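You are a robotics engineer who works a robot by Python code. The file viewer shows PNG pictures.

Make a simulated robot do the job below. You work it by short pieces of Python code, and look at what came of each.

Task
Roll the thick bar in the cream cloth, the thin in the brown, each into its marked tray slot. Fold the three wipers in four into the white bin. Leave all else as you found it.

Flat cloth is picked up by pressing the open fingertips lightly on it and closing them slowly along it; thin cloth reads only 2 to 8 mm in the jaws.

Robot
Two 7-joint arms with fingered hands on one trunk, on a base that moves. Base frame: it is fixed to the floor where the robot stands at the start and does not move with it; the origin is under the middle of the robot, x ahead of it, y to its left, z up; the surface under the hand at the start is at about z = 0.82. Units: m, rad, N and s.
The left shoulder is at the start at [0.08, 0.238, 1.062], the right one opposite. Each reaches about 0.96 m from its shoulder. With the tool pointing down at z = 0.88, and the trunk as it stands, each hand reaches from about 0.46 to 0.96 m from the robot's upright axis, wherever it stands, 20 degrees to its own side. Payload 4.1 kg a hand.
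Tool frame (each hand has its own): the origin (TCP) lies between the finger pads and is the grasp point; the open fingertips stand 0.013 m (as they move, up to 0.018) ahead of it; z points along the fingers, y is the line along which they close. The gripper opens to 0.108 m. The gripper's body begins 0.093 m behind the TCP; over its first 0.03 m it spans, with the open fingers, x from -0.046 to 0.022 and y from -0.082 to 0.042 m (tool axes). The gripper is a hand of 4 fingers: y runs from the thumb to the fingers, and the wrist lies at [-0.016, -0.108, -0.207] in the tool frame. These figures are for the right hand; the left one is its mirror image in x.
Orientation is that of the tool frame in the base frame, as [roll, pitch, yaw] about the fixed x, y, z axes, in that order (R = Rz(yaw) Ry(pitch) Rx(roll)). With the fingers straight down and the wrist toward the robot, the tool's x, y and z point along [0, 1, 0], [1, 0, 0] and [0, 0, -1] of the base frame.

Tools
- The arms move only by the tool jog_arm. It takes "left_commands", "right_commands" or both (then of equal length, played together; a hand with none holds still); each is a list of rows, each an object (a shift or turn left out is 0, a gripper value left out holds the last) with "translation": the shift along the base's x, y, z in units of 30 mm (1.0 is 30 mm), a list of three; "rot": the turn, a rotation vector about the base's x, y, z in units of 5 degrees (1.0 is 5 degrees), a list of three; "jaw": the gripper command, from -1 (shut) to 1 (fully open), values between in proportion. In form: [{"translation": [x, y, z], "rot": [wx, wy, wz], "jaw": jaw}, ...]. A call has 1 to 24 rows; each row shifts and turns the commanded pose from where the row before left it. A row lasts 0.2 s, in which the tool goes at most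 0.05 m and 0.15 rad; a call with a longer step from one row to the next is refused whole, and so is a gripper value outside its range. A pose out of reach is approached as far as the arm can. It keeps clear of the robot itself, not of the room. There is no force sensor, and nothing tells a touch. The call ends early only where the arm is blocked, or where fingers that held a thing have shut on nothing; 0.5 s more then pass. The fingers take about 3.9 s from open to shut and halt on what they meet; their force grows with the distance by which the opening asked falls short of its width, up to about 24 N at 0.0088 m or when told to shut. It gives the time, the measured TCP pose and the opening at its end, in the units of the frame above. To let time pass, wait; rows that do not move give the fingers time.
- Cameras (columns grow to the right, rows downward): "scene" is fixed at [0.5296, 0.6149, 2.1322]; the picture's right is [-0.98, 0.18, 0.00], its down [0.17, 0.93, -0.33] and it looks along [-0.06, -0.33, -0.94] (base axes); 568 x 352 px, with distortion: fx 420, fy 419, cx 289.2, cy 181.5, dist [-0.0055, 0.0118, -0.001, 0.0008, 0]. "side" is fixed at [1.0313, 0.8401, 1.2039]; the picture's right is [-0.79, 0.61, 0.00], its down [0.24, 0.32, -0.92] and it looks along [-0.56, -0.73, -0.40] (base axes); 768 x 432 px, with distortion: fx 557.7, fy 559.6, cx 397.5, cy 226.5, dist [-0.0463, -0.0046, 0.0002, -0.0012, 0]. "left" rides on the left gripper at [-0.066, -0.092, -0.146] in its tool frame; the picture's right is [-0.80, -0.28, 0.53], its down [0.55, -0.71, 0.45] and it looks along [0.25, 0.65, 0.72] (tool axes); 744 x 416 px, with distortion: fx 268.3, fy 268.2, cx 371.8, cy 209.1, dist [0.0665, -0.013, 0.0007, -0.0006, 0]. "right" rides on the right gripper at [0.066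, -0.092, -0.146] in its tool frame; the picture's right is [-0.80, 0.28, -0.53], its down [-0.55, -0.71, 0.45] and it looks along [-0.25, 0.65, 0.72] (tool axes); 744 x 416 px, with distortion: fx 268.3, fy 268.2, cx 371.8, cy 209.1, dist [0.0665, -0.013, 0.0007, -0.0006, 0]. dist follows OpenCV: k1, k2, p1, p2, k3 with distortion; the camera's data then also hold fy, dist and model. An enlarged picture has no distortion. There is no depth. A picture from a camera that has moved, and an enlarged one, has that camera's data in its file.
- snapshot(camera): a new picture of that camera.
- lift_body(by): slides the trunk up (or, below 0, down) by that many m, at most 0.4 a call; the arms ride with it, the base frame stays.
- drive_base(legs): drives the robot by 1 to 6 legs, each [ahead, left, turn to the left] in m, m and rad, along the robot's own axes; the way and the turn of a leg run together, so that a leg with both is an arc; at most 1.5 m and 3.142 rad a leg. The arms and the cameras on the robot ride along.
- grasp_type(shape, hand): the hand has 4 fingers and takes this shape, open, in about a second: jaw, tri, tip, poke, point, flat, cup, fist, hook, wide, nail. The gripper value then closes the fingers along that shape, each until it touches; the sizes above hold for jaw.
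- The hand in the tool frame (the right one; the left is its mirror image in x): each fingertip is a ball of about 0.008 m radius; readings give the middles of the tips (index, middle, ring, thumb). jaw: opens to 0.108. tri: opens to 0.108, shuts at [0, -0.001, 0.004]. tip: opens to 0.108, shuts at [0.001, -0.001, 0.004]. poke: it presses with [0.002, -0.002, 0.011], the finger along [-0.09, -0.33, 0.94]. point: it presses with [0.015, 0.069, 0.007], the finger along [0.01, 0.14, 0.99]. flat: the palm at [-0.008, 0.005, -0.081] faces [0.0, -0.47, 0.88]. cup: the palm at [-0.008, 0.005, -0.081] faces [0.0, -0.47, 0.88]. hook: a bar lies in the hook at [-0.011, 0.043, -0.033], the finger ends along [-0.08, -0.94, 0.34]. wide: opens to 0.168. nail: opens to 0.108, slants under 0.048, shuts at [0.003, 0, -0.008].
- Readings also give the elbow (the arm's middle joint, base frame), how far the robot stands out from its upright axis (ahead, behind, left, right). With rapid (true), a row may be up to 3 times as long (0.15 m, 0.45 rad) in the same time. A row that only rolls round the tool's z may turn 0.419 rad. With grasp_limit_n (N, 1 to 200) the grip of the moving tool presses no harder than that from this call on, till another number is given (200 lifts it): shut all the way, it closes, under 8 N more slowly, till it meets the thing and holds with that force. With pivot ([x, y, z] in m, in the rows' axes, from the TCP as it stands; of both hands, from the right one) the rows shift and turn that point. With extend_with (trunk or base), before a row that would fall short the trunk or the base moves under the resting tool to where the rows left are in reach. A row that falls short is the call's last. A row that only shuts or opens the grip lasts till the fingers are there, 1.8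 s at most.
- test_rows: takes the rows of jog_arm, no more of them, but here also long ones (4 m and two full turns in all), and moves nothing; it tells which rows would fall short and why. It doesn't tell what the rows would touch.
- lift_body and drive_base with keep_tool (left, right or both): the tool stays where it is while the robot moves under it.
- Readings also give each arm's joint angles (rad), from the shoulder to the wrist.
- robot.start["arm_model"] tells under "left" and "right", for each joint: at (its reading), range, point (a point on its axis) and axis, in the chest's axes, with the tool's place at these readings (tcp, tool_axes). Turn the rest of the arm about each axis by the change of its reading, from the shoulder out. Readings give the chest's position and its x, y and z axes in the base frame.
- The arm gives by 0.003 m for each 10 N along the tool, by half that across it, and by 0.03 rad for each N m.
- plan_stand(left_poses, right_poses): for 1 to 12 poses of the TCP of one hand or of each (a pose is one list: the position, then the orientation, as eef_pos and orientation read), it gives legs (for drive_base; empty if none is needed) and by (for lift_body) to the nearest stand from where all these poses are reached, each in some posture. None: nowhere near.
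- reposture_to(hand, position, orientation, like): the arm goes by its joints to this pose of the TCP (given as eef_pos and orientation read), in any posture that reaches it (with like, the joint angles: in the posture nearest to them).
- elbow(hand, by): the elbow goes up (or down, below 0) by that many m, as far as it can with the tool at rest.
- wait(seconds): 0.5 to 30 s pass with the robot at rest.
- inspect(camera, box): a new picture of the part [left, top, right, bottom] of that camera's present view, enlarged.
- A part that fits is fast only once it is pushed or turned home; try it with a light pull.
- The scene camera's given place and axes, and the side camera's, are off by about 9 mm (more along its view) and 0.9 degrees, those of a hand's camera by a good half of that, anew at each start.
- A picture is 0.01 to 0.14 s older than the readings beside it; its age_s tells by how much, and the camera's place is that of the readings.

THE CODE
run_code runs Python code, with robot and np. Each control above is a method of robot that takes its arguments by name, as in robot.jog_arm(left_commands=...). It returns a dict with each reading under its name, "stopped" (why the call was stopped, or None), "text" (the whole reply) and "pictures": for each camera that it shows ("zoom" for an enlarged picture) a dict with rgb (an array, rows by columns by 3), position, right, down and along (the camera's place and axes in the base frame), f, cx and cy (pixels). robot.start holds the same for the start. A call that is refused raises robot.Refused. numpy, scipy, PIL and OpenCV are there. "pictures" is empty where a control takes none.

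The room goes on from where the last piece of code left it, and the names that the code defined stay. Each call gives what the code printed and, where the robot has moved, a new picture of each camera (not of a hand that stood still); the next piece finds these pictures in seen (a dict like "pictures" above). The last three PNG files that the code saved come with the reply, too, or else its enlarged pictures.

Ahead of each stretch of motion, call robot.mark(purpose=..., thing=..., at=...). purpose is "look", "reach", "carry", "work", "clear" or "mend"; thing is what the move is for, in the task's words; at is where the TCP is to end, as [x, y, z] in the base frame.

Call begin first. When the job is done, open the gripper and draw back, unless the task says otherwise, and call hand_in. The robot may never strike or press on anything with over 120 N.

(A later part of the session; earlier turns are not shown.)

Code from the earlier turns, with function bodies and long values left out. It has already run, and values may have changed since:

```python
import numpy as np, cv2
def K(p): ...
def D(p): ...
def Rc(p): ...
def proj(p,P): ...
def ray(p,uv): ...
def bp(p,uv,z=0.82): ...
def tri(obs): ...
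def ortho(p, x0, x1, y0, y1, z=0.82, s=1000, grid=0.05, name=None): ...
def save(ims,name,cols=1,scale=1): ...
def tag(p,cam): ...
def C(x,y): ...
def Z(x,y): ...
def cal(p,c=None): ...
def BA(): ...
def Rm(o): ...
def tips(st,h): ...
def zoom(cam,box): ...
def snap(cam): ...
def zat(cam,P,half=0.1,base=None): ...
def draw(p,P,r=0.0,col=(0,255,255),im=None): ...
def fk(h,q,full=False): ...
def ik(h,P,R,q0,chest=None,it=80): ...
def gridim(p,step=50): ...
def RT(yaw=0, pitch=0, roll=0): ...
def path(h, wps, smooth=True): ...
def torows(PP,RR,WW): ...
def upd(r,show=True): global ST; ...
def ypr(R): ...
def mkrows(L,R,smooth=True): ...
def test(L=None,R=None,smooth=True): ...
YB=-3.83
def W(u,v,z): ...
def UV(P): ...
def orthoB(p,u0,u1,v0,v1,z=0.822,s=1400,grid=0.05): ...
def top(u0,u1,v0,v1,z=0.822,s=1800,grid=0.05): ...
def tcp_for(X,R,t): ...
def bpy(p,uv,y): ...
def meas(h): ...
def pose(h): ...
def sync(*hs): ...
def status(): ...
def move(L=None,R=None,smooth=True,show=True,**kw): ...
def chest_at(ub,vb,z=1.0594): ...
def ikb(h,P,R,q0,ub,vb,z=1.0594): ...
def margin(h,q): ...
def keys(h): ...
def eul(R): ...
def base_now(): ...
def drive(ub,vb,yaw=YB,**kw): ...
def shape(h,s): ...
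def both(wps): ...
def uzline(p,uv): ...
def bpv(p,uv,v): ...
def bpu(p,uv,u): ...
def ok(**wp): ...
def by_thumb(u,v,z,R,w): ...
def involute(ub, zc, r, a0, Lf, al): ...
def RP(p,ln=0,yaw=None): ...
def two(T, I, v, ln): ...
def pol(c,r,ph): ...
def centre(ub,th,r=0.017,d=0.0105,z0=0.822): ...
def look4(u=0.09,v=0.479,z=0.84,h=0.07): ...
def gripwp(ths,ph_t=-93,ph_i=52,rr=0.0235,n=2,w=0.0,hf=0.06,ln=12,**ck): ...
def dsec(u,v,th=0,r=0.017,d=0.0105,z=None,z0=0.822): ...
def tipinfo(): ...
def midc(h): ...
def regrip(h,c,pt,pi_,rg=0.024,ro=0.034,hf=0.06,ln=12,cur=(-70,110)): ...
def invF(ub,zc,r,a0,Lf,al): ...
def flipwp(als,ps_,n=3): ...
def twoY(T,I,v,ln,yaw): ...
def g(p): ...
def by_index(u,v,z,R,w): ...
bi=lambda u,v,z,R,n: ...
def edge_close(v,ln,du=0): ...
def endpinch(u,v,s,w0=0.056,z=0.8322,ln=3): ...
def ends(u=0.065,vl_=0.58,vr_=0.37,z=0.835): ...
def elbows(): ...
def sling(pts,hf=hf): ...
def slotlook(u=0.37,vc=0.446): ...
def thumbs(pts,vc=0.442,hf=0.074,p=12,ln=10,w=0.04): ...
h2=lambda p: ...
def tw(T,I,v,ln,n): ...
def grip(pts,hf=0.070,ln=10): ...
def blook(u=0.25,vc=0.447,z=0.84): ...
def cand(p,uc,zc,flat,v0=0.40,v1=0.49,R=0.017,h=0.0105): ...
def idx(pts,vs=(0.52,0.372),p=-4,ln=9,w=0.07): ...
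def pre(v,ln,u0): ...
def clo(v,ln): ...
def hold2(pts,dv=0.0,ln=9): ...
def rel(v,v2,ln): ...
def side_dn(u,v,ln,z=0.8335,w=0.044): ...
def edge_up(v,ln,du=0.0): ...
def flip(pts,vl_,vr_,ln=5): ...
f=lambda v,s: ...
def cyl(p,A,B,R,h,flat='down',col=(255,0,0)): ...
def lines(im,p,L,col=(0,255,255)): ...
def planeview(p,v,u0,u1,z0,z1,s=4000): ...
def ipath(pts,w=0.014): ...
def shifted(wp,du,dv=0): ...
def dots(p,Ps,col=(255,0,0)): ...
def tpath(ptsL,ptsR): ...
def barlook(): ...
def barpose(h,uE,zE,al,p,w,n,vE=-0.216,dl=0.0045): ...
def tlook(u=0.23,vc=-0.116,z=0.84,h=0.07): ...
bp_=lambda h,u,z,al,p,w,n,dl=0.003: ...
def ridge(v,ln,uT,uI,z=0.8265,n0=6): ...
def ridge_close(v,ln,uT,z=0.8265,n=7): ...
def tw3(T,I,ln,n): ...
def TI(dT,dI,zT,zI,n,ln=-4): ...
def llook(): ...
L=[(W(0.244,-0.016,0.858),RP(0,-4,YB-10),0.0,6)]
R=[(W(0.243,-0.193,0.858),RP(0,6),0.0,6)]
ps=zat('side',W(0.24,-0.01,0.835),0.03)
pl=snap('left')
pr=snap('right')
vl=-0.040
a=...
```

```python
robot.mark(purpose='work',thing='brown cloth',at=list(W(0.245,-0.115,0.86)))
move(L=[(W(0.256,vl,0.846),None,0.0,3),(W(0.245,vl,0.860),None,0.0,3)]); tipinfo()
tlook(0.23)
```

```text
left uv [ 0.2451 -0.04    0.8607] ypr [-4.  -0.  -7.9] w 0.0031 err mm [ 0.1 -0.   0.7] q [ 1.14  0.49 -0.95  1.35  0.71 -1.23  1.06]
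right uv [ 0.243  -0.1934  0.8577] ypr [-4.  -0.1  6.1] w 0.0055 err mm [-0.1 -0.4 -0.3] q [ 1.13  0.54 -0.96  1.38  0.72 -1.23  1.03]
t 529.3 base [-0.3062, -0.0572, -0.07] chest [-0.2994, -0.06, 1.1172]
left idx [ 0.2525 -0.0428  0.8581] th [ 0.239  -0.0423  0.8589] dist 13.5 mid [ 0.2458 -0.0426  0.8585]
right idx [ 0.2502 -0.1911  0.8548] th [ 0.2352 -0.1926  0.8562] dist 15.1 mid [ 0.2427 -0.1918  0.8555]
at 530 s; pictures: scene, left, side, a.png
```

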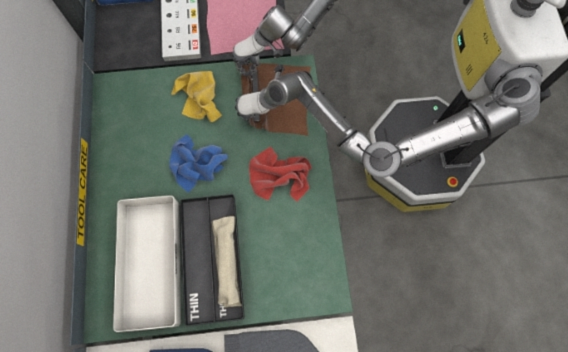

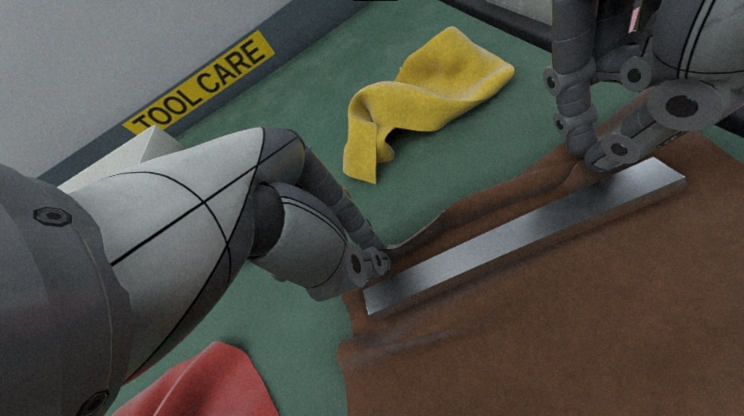

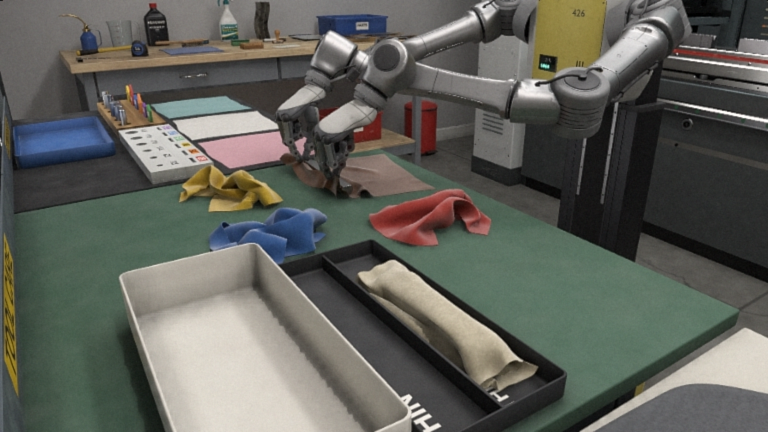

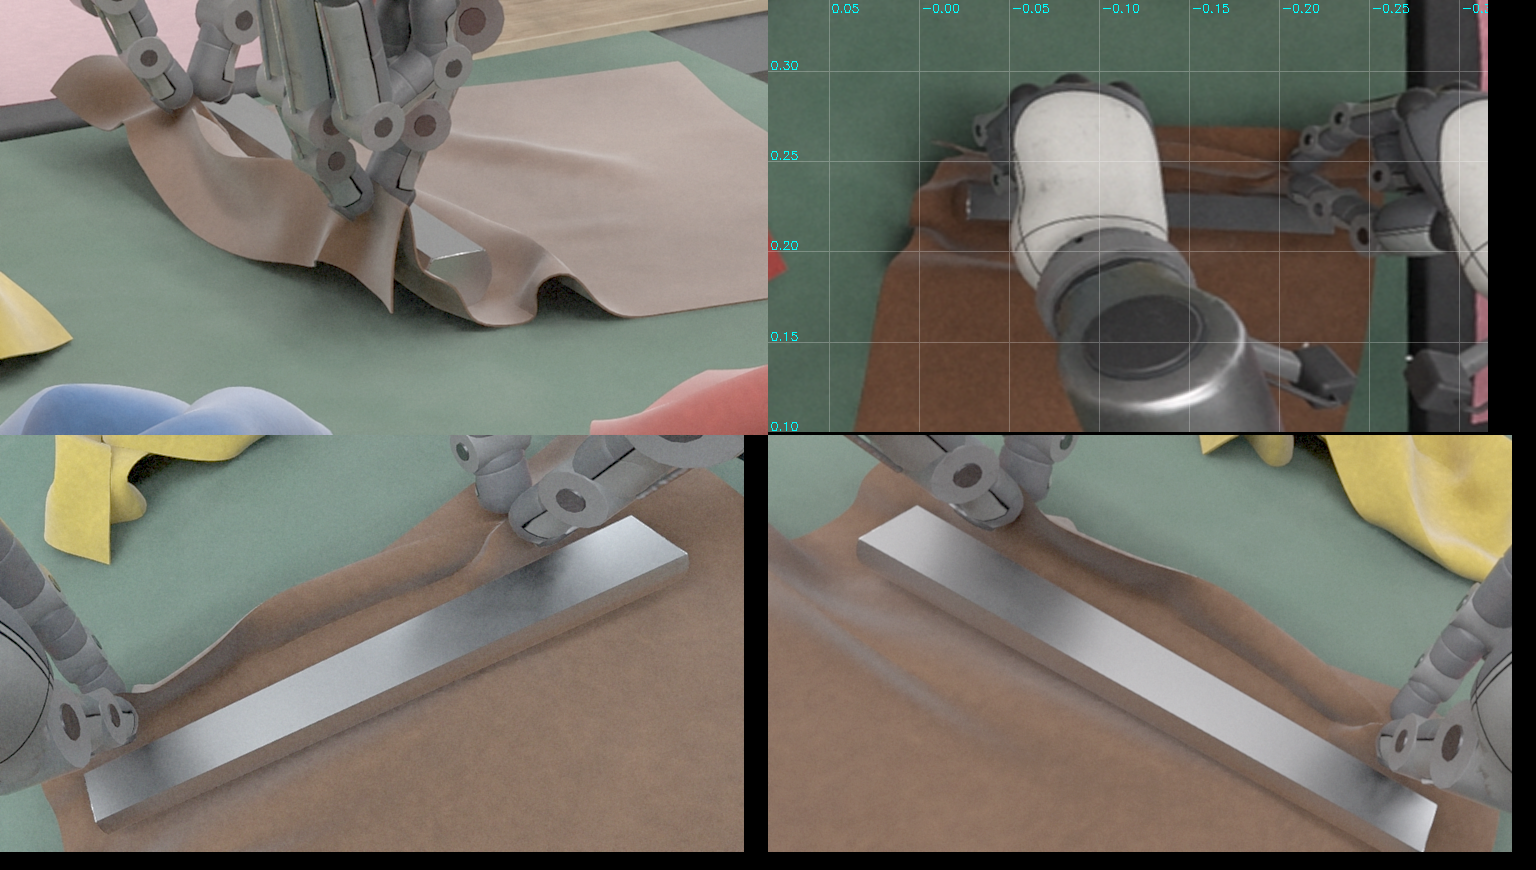

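```python
vl,vr=-0.040,-0.193
wp=flip([(0.229,0.867,0,4),(0.205,0.859,-4,4),(0.189,0.843,-8,4)],vl,vr,7)
if ok(**wp):
    robot.mark(purpose='work',thing='brown cloth',at=list(W(0.189,-0.116,0.843)))
    move(**wp); tipinfo()
tlook(0.21)
```

```text
every row is in reach
left fingertips at the last pose, as now bent (base frame): [[0.463, -0.056, 0.839], [0.463, -0.037, 0.905], [0.463, -0.017, 0.91], [0.45, -0.055, 0.842]]
right fingertips at the last pose, as now bent (base frame): [[0.452, -0.204, 0.839], [0.45, -0.222, 0.904], [0.448, -0.241, 0.91], [0.437, -0.204, 0.842]]
left uv [ 0.1884 -0.0403  0.8478] ypr [-2.8 -7.4 -7.2] w 0.0011 err mm [-0.6 -0.3  4.8] q [ 1.09  0.52 -0.93  1.49  0.78 -1.39  1.1 ]
right uv [ 0.1884 -0.193   0.85  ] ypr [-4.9 -7.4  6.9] w 0.0035 err mm [-0.6 -0.   7. ] q [ 1.08  0.58 -0.92  1.52  0.81 -1.37  1.07]
t 532.6 base [-0.3063, -0.0572, -0.07] chest [-0.303, -0.0599, 1.1175]
left idx [ 0.1947 -0.0431  0.8441] th [ 0.1817 -0.0418  0.8469] dist 13.4 mid [ 0.1882 -0.0424  0.8455]
right idx [ 0.1937 -0.1908  0.8457] th [ 0.1805 -0.1922  0.8495] dist 13.8 mid [ 0.1871 -0.1915  0.8476]
at 533 s; pictures: scene, right, left, side, a.png
```

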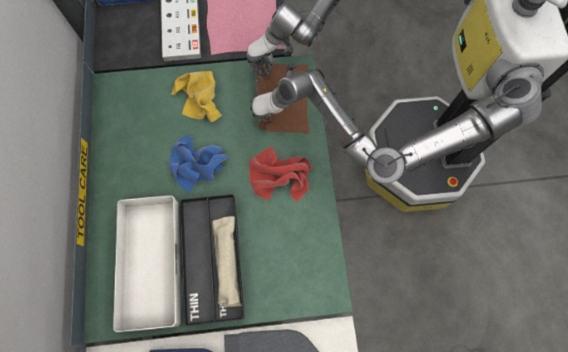

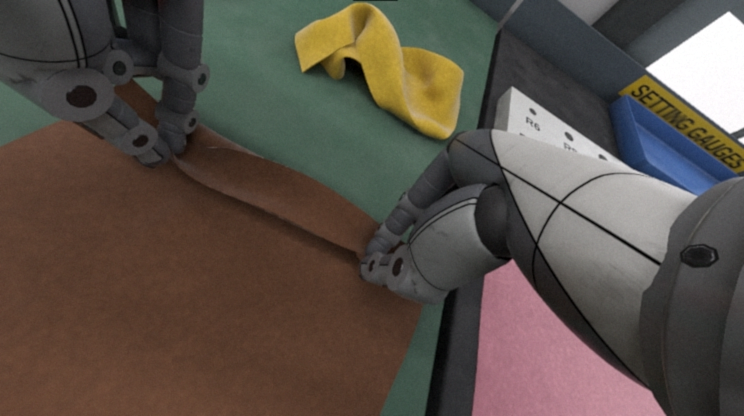

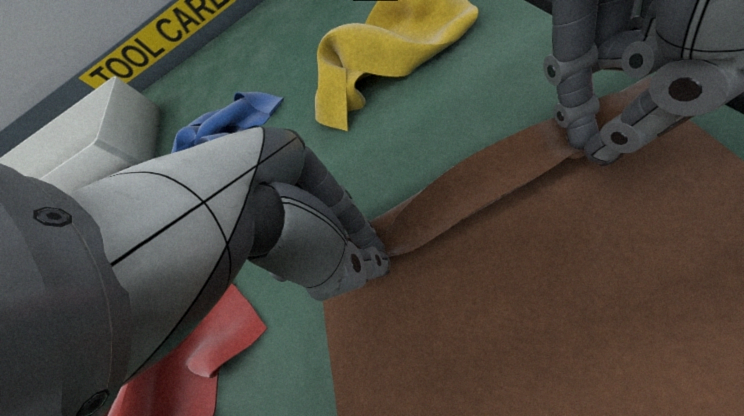

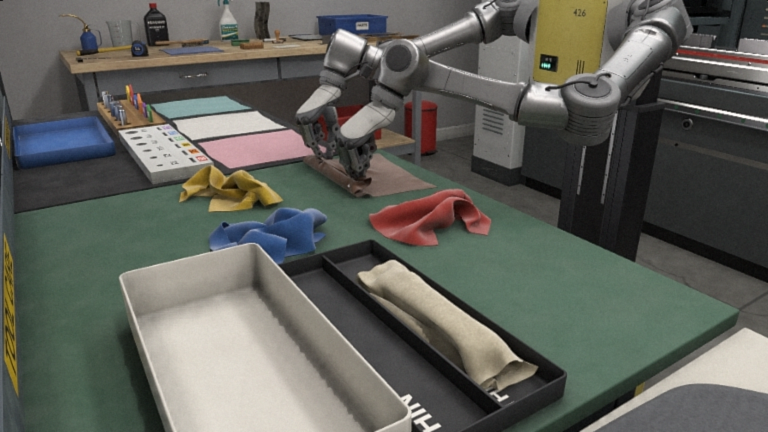

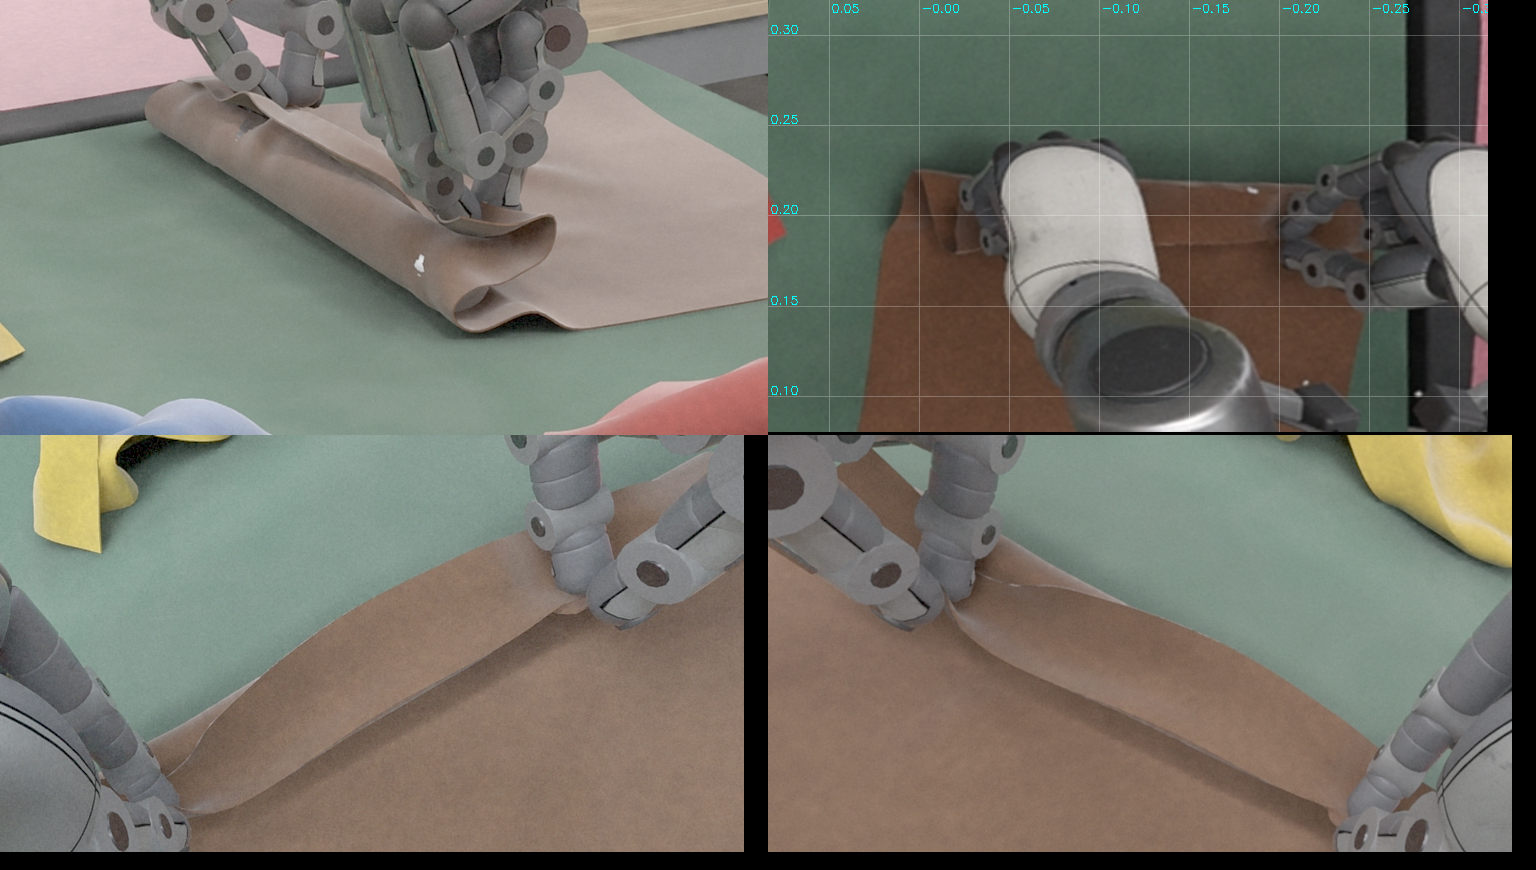

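```python
def rel(v,ln):
    return [(W(0.187,v,0.850),RP(-6,ln),0.0,2),(by_index(0.190,v,0.849,RP(-3,ln),0.022),RP(-3,ln),0.022,5),(by_index(0.172,v,0.868,RP(0,ln),0.034),RP(0,ln),0.034,4)]
robot.mark(purpose='clear',thing='brown cloth',at=list(W(0.147,-0.116,0.872)))
move(L=rel(vl,-7),R=rel(vr,7)); tipinfo()
ps=zat('side',W(0.2,-0.01,0.835),0.03)
save([g(ps),top(-0.03,0.26,-0.32,0.08),g(zat('left',W(0.19,-0.12,0.84),0.08)),g(zat('right',W(0.19,-0.1,0.84),0.08))],'a.png',2)
```

```text
left uv [ 0.1465 -0.0395  0.8718] ypr [-3.6  0.2 -7. ] w 0.0301 err mm [-0.   0.1  0.2] q [ 1.02  0.6  -0.94  1.79  0.62 -1.46  1.25]
right uv [ 0.1465 -0.1939  0.8716] ypr [-4.1  0.   6.9] w 0.033 err mm [-0.1 -0.5  0. ] q [ 1.    0.66 -0.93  1.81  0.66 -1.42  1.22]
t 535.5 base [-0.3062, -0.0572, -0.07] chest [-0.2999, -0.06, 1.1181]
left idx [ 0.1707 -0.0398  0.8671] th [ 0.1216 -0.038   0.868 ] dist 49.1 mid [ 0.1462 -0.0389  0.8676]
right idx [ 0.1712 -0.1926  0.8677] th [ 0.1213 -0.1958  0.868 ] dist 50.0 mid [ 0.1462 -0.1942  0.8678]
at 535 s; pictures: scene, right, left, side, a.png
```

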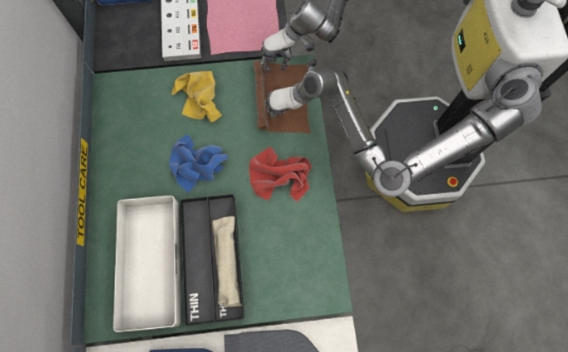

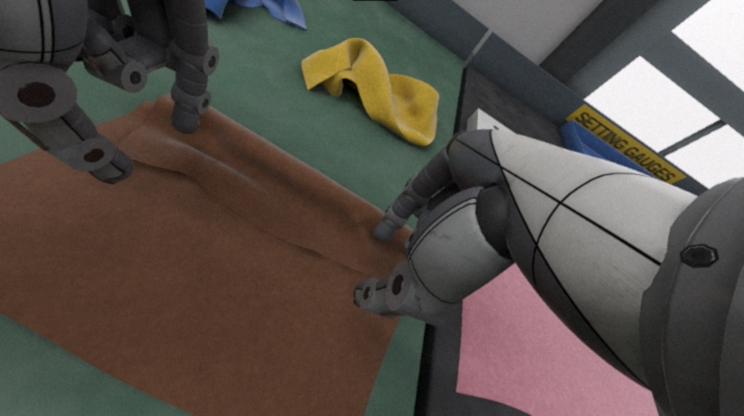

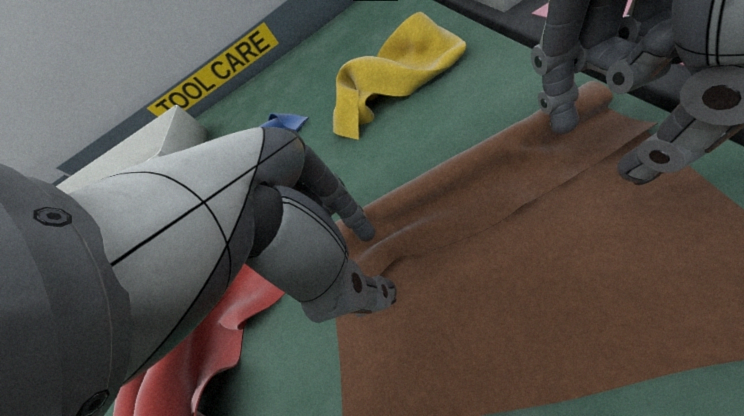

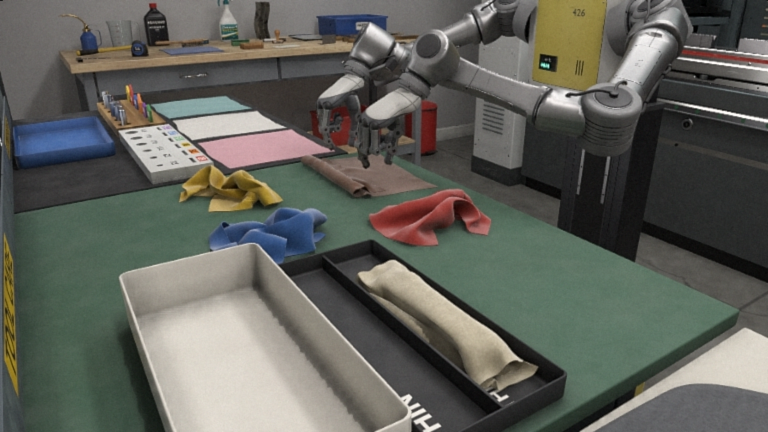

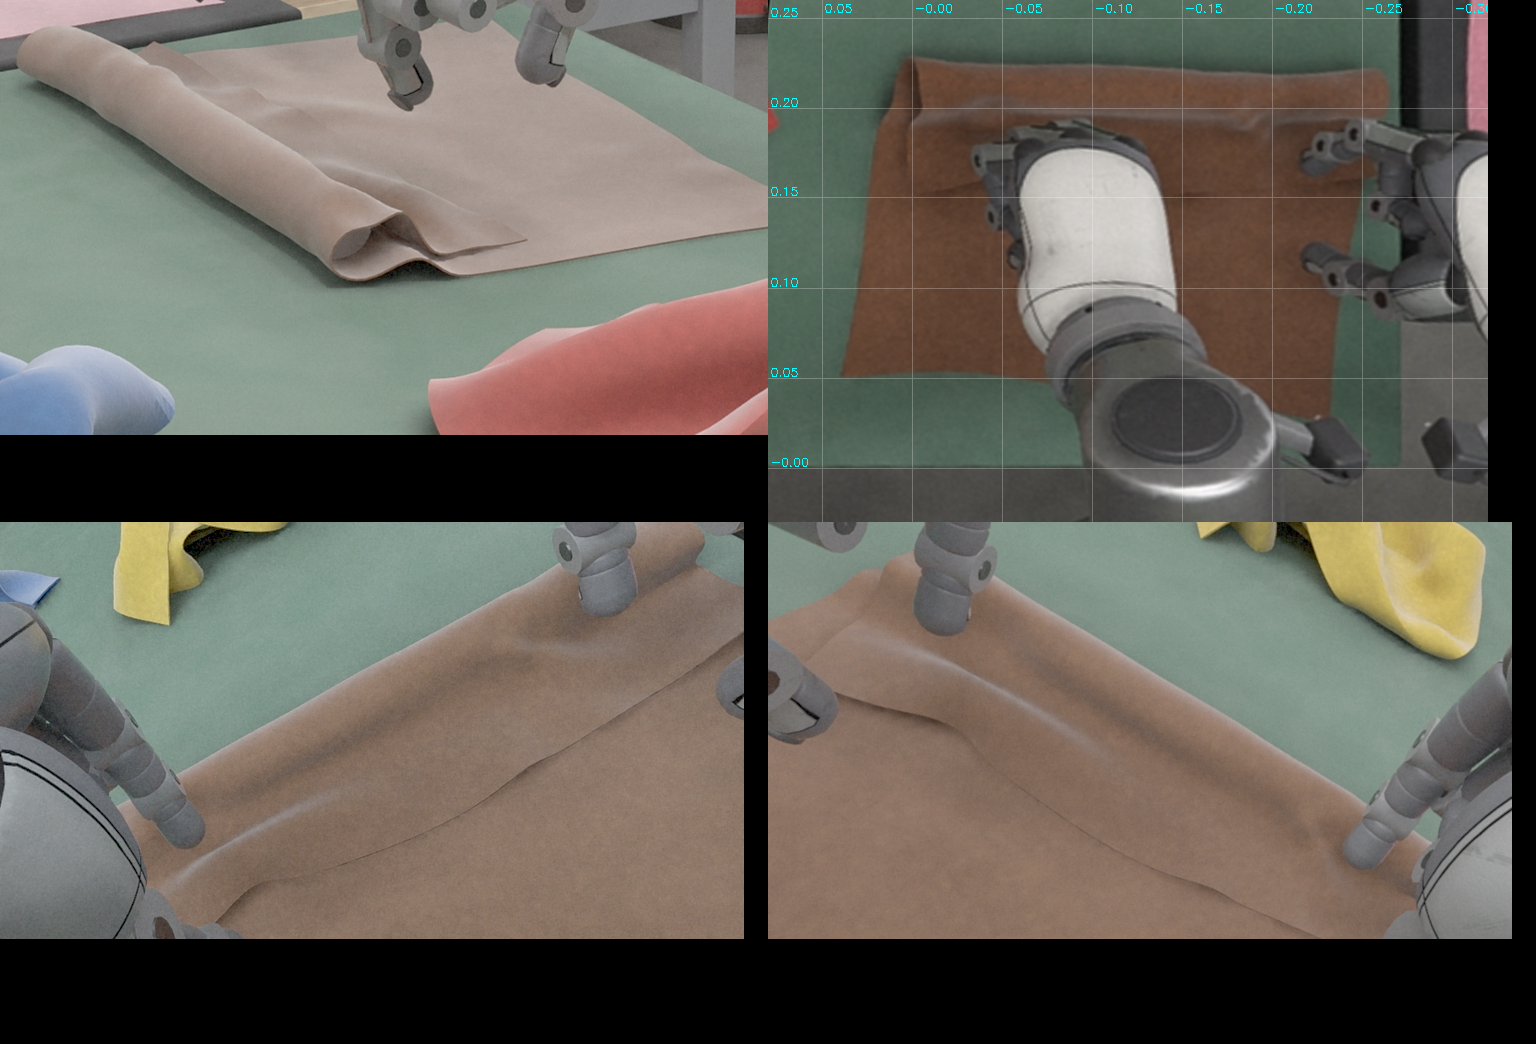

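```python
ps=zat('side',W(0.2,-0.01,0.835),0.02)
a=planeview(ps,-0.022,0.16,0.25,0.815,0.865,8000)
b=cv2.resize(h2(ps)[130:330,250:500],None,fx=3,fy=3,interpolation=cv2.INTER_CUBIC)
pt=zat('scene',W(0.2,-0.02,0.835),0.03)
save([a,b,g(pt),g(zat('right',W(0.205,-0.01,0.835),0.03))],'a.png',2)
```

```text
at 535 s; pictures: a.png
```

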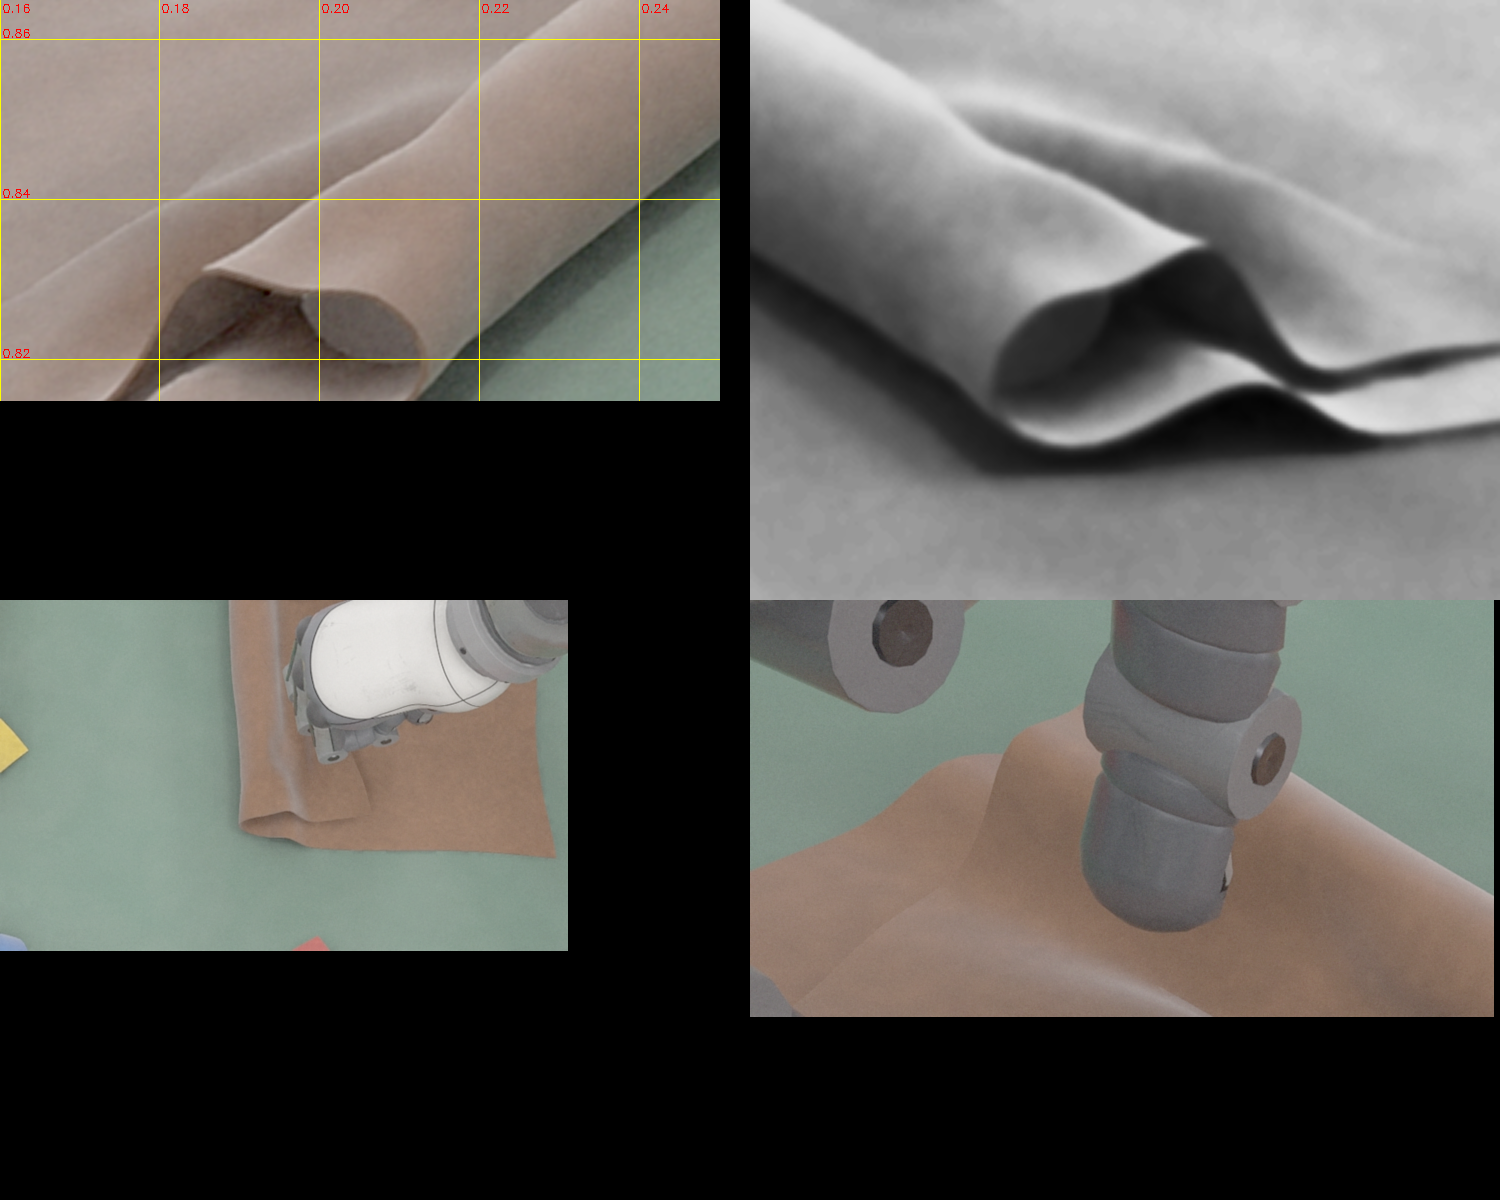

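```python
pl=snap('left');pr=snap('right')
save([orthoB(pl,-0.02,0.24,-0.28,0.06,0.822,2200,0.02),orthoB(pr,-0.02,0.24,-0.28,0.06,0.822,2200,0.02)],'a.png',2)
def dragpath(u0,v0,v1,ln):
    o=[]
    for f,z,p,w,n in[(0,0.850,4,0.078,9),(0,0.827,7,0.08,3),(0.35,0.827,20,0.08,4),(0.7,0.827,38,0.075,4),(1,0.827,52,0.065,4)]:
        R=RP(p,ln); o.append((by_index(u0+(-0.002-u0)*f,v0+(v1-v0)*f,z,R,w),R,w,n))
    return o
L=dragpath(0.070,-0.026,-0.040,-6);R=dragpath(0.052,-0.181,-0.195,6)
ok(L=L,R=R)
for P,Q,w,n in L: print(UV(P-Q@np.array([0,w/2+0.0088,-0.003])))
```

```text
every row is in reach
left fingertips at the last pose, as now bent (base frame): [[0.256, -0.04, 0.813], [0.197, -0.021, 0.825], [0.191, -0.002, 0.827], [0.226, -0.036, 0.775]]
right fingertips at the last pose, as now bent (base frame): [[0.245, -0.194, 0.814], [0.184, -0.204, 0.824], [0.175, -0.223, 0.826], [0.214, -0.194, 0.775]]
[-0.0251 -0.0259  0.8439]
[-0.0266 -0.0259  0.8157]
[-0.0468 -0.0308  0.7943]
[-0.0535 -0.0357  0.7706]
[-0.0531 -0.0399  0.7625]
at 535 s; pictures: scene, side, a.png
```

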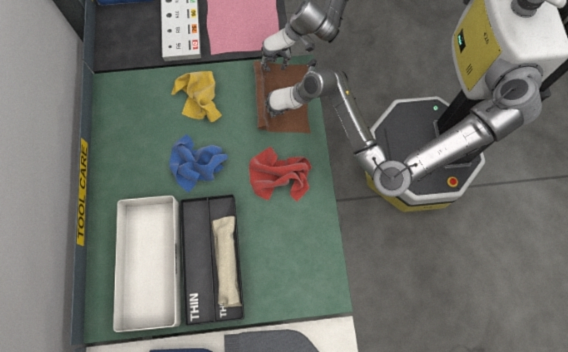

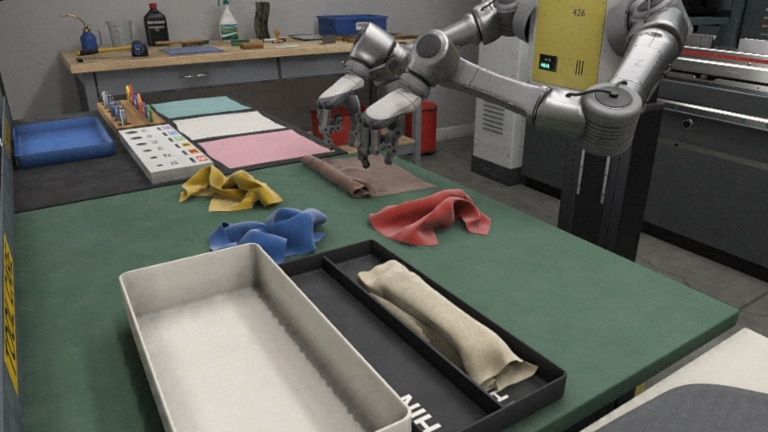

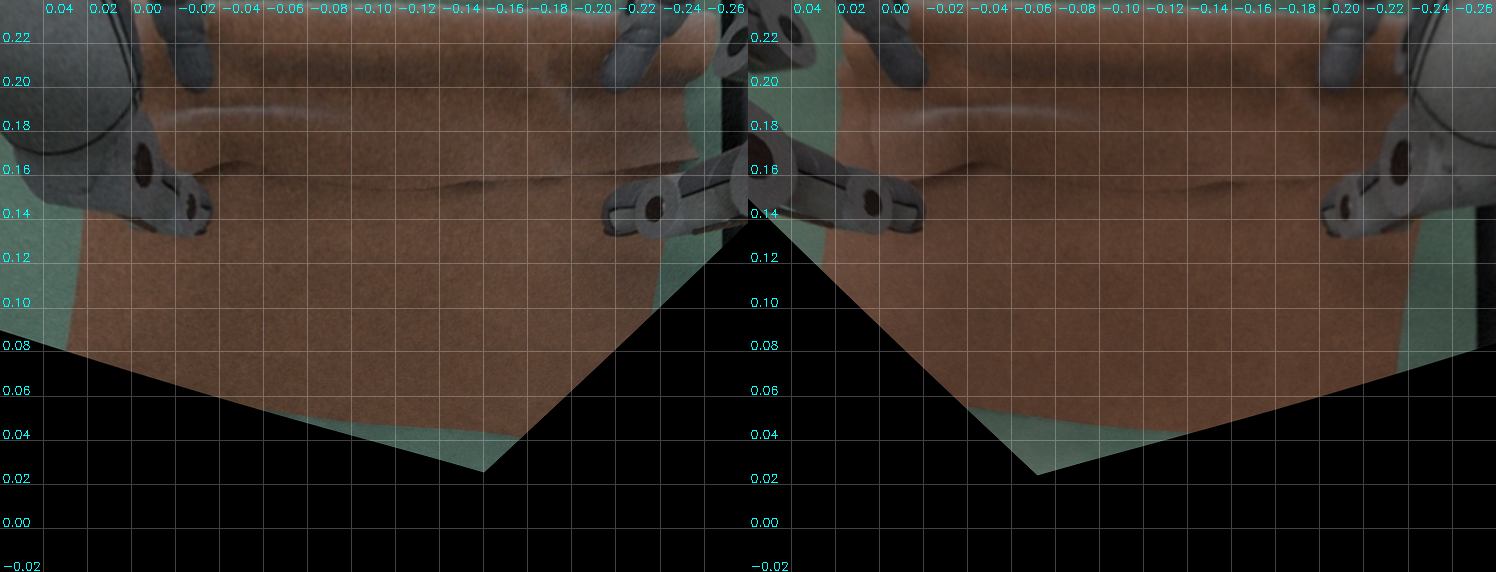

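```python
L=dragpath(0.074,-0.026,-0.040,-6);R=dragpath(0.060,-0.181,-0.195,6)
if ok(L=L,R=R):
    robot.mark(purpose='work',thing='brown cloth',at=list(W(-0.03,-0.117,0.80)))
    move(L=L,R=R); tipinfo(); elbows()
def elook(vc=-0.116,u=0.06):
    save([g(zat('side',W(u+0.03,vc+0.05,0.83),0.06)),top(-0.06,0.22,vc-0.2,vc+0.2),g(zat('left',W(0.0,vc-0.02,0.82),0.08)),g(zat('right',W(0.0,vc+0.02,0.82),0.08))],'a.png',2)
elook()
```

```text
every row is in reach
left fingertips at the last pose, as now bent (base frame): [[0.256, -0.04, 0.813], [0.197, -0.021, 0.825], [0.191, -0.001, 0.827], [0.226, -0.035, 0.775]]
right fingertips at the last pose, as now bent (base frame): [[0.245, -0.194, 0.814], [0.184, -0.205, 0.824], [0.175, -0.223, 0.826], [0.214, -0.194, 0.775]]
left uv [-0.0294 -0.0395  0.7975] ypr [-8.4 52.3 -3.7] w 0.0706 err mm [0.6 0.1 0.6] q [ 0.51  0.64 -1.41  2.01 -0.99 -1.42  1.77]
right uv [-0.0304 -0.196   0.7974] ypr [ 0.8 51.8  3.7] w 0.0678 err mm [-0.4 -0.6  0.5] q [ 0.46  0.73 -1.35  2.05 -1.   -1.33  1.79]
t 541.4 base [-0.3063, -0.0572, -0.07] chest [-0.3025, -0.0599, 1.1175]
left idx [ 0.     -0.0406  0.8269] th [-0.0519 -0.0361  0.7633] dist 82.2 mid [-0.026  -0.0383  0.7951]
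right idx [-0.002  -0.1957  0.8272] th [-0.0524 -0.1997  0.7638] dist 81.1 mid [-0.0272 -0.1977  0.7955]
left elbow [-0.2996  0.3277  0.843 ]
right elbow [-0.3284 -0.5582  0.852 ]
at 541 s; pictures: scene, right, left, side, a.png
```

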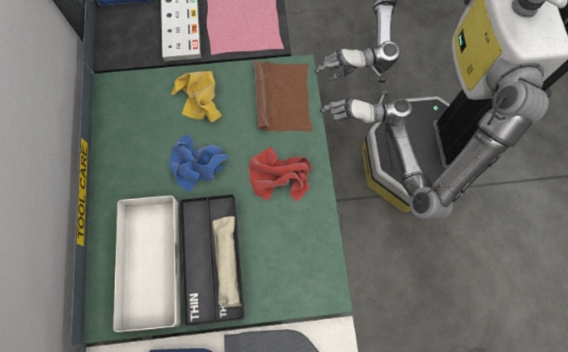

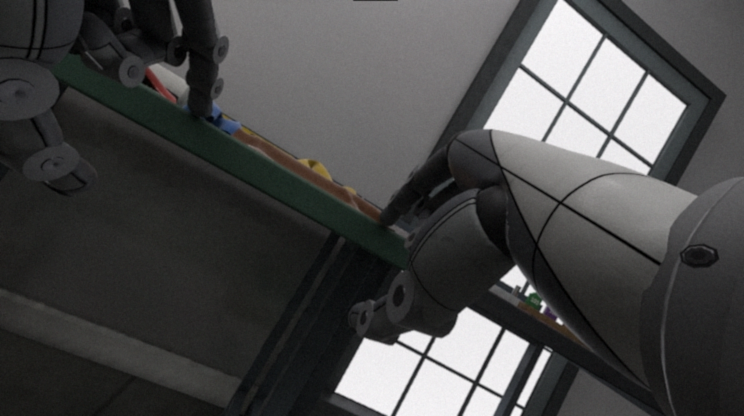

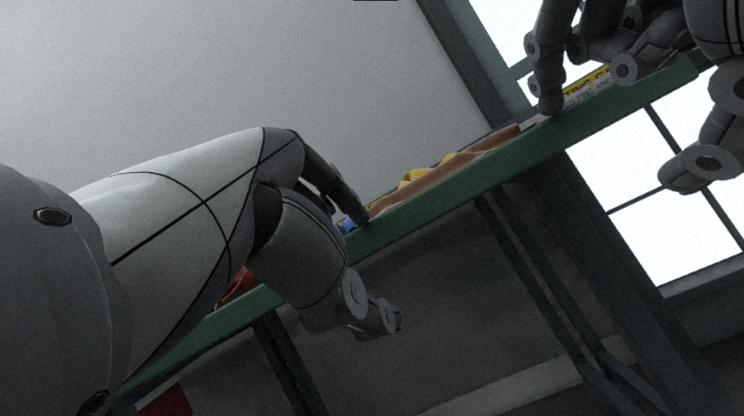

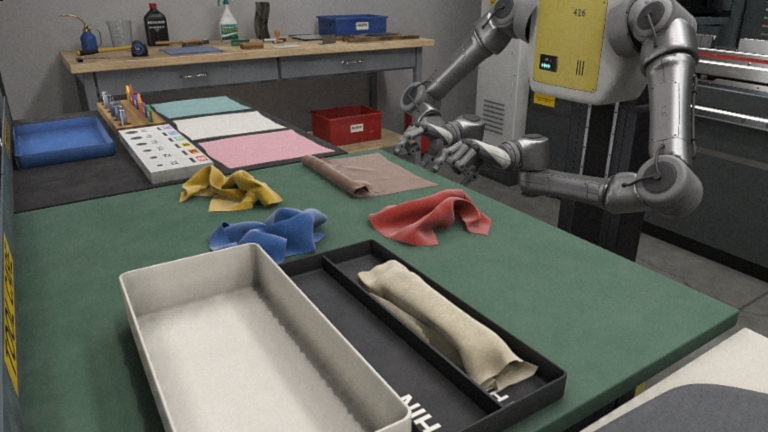

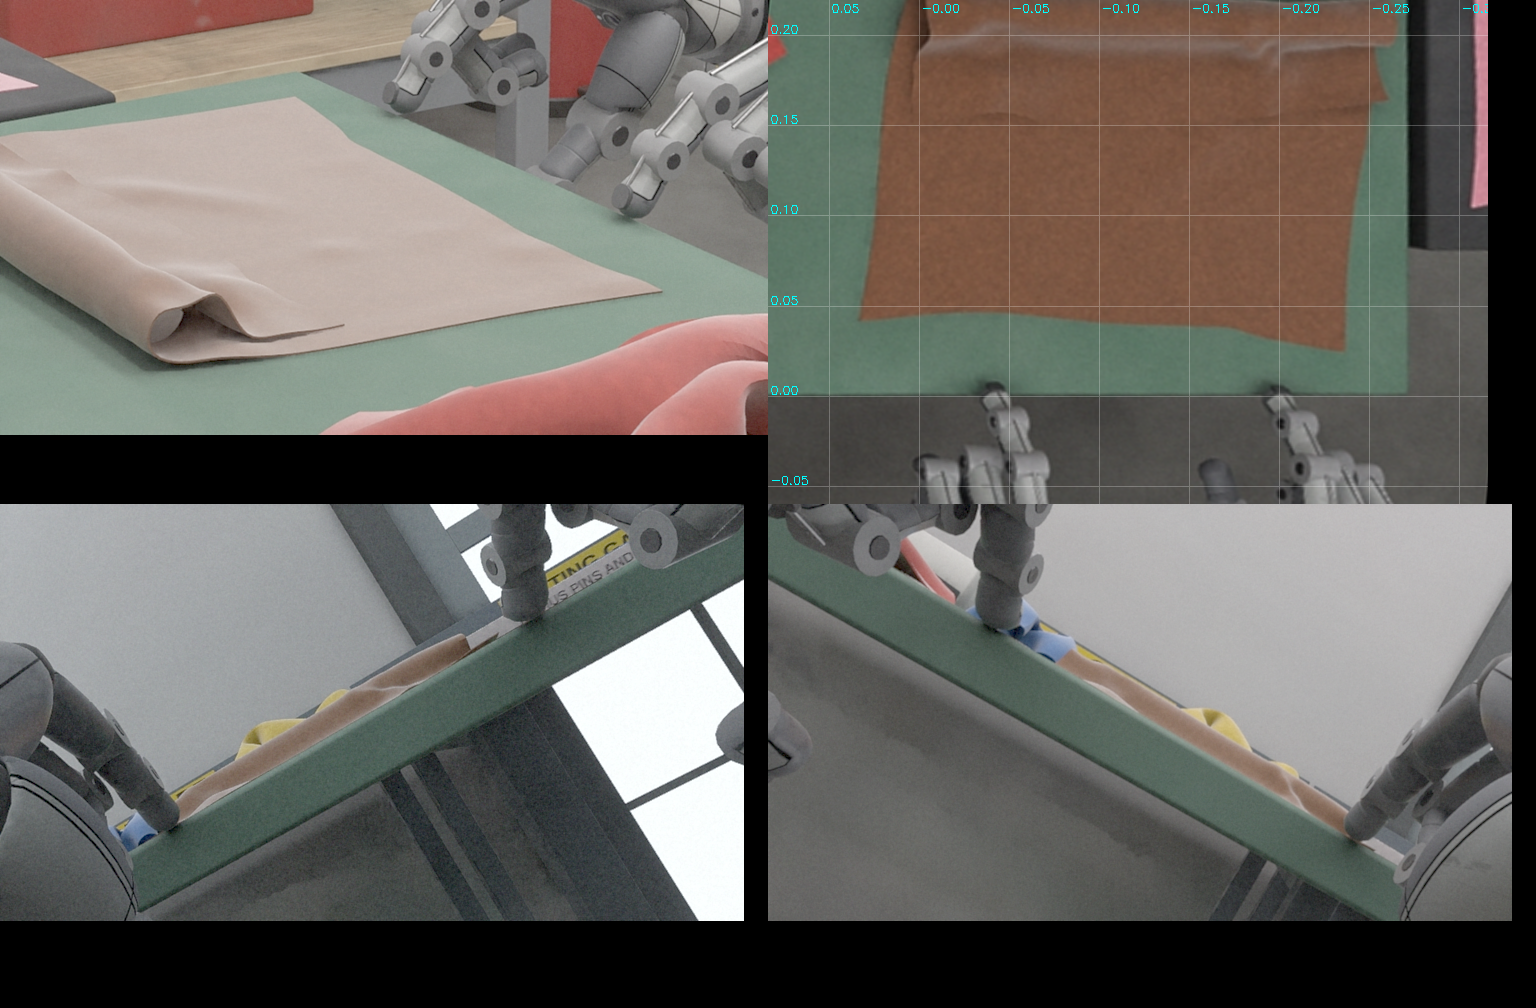

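```python
def dragpath2(u0,v0,v1,ln,p=36,w=0.078):
    R=RP(p,ln); f=lambda u,v,z,n:(by_index(u,v,z,R,w),R,w,n)
    return [(by_index(0.015,v0,0.840,RP(45,ln),0.074),RP(45,ln),0.074,3),f(u0,v0,0.838,4),f(u0,v0,0.8235,3),f(0.012,v1,0.8235,8),f(0.0,v1,0.8255,2)]
L=dragpath2(0.064,-0.030,-0.040,-6);R=dragpath2(0.054,-0.185,-0.195,6)
if ok(L=L,R=R):
    robot.mark(purpose='mend',thing='brown cloth',at=list(W(-0.035,-0.117,0.80)))
    move(L=L[:3],R=R[:3]); tipinfo()
    move(L=L[3:],R=R[3:]); tipinfo()
elook()
```

```text
every row is in reach
left fingertips at the last pose, as now bent (base frame): [[0.263, -0.04, 0.821], [0.195, -0.021, 0.839], [0.19, -0.001, 0.843], [0.196, -0.031, 0.774]]
right fingertips at the last pose, as now bent (base frame): [[0.252, -0.194, 0.822], [0.183, -0.204, 0.839], [0.174, -0.223, 0.842], [0.186, -0.194, 0.774]]
left uv [ 0.0233 -0.0299  0.801 ] ypr [-7.4 36.6 -5. ] w 0.0801 err mm [-0.1 -0.3  2.5] q [ 0.62  0.68 -1.29  2.08 -0.53 -1.37  1.64]
right uv [ 0.0124 -0.1849  0.8012] ypr [-0.2 36.6  5. ] w 0.0788 err mm [-1.1  0.6  2.7] q [ 0.58  0.71 -1.27  2.11 -0.55 -1.34  1.63]
t 543.9 base [-0.3063, -0.0572, -0.07] chest [-0.3029, -0.0597, 1.1174]
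left idx [ 0.0659 -0.0298  0.8272] th [-0.0118 -0.0253  0.7711] dist 95.9 mid [ 0.027  -0.0276  0.7992]
right idx [ 0.0542 -0.1843  0.8267] th [-0.0224 -0.19    0.7712] dist 94.8 mid [ 0.0159 -0.1871  0.799 ]
left uv [-0.0405 -0.0401  0.8039] ypr [-7.4 36.8 -5. ] w 0.0748 err mm [-0.  -0.5  3.4] q [ 0.56  0.65 -1.36  2.2  -0.63 -1.51  1.6 ]
right uv [-0.0415 -0.1958  0.8038] ypr [-0.3 36.9  5.2] w 0.0759 err mm [-1.  -0.4  3.3] q [ 0.5   0.74 -1.3   2.24 -0.64 -1.42  1.61]
t 546.4 base [-0.3063, -0.0572, -0.07] chest [-0.3035, -0.0598, 1.1171]
left idx [-0.0026 -0.0409  0.826 ] th [-0.0767 -0.0351  0.7733] dist 91.1 mid [-0.0397 -0.038   0.7996]
right idx [-0.004  -0.1956  0.8257] th [-0.0762 -0.2008  0.7736] dist 89.2 mid [-0.0401 -0.1982  0.7996]
at 550 s; pictures: scene, right, left, side, a.png
```

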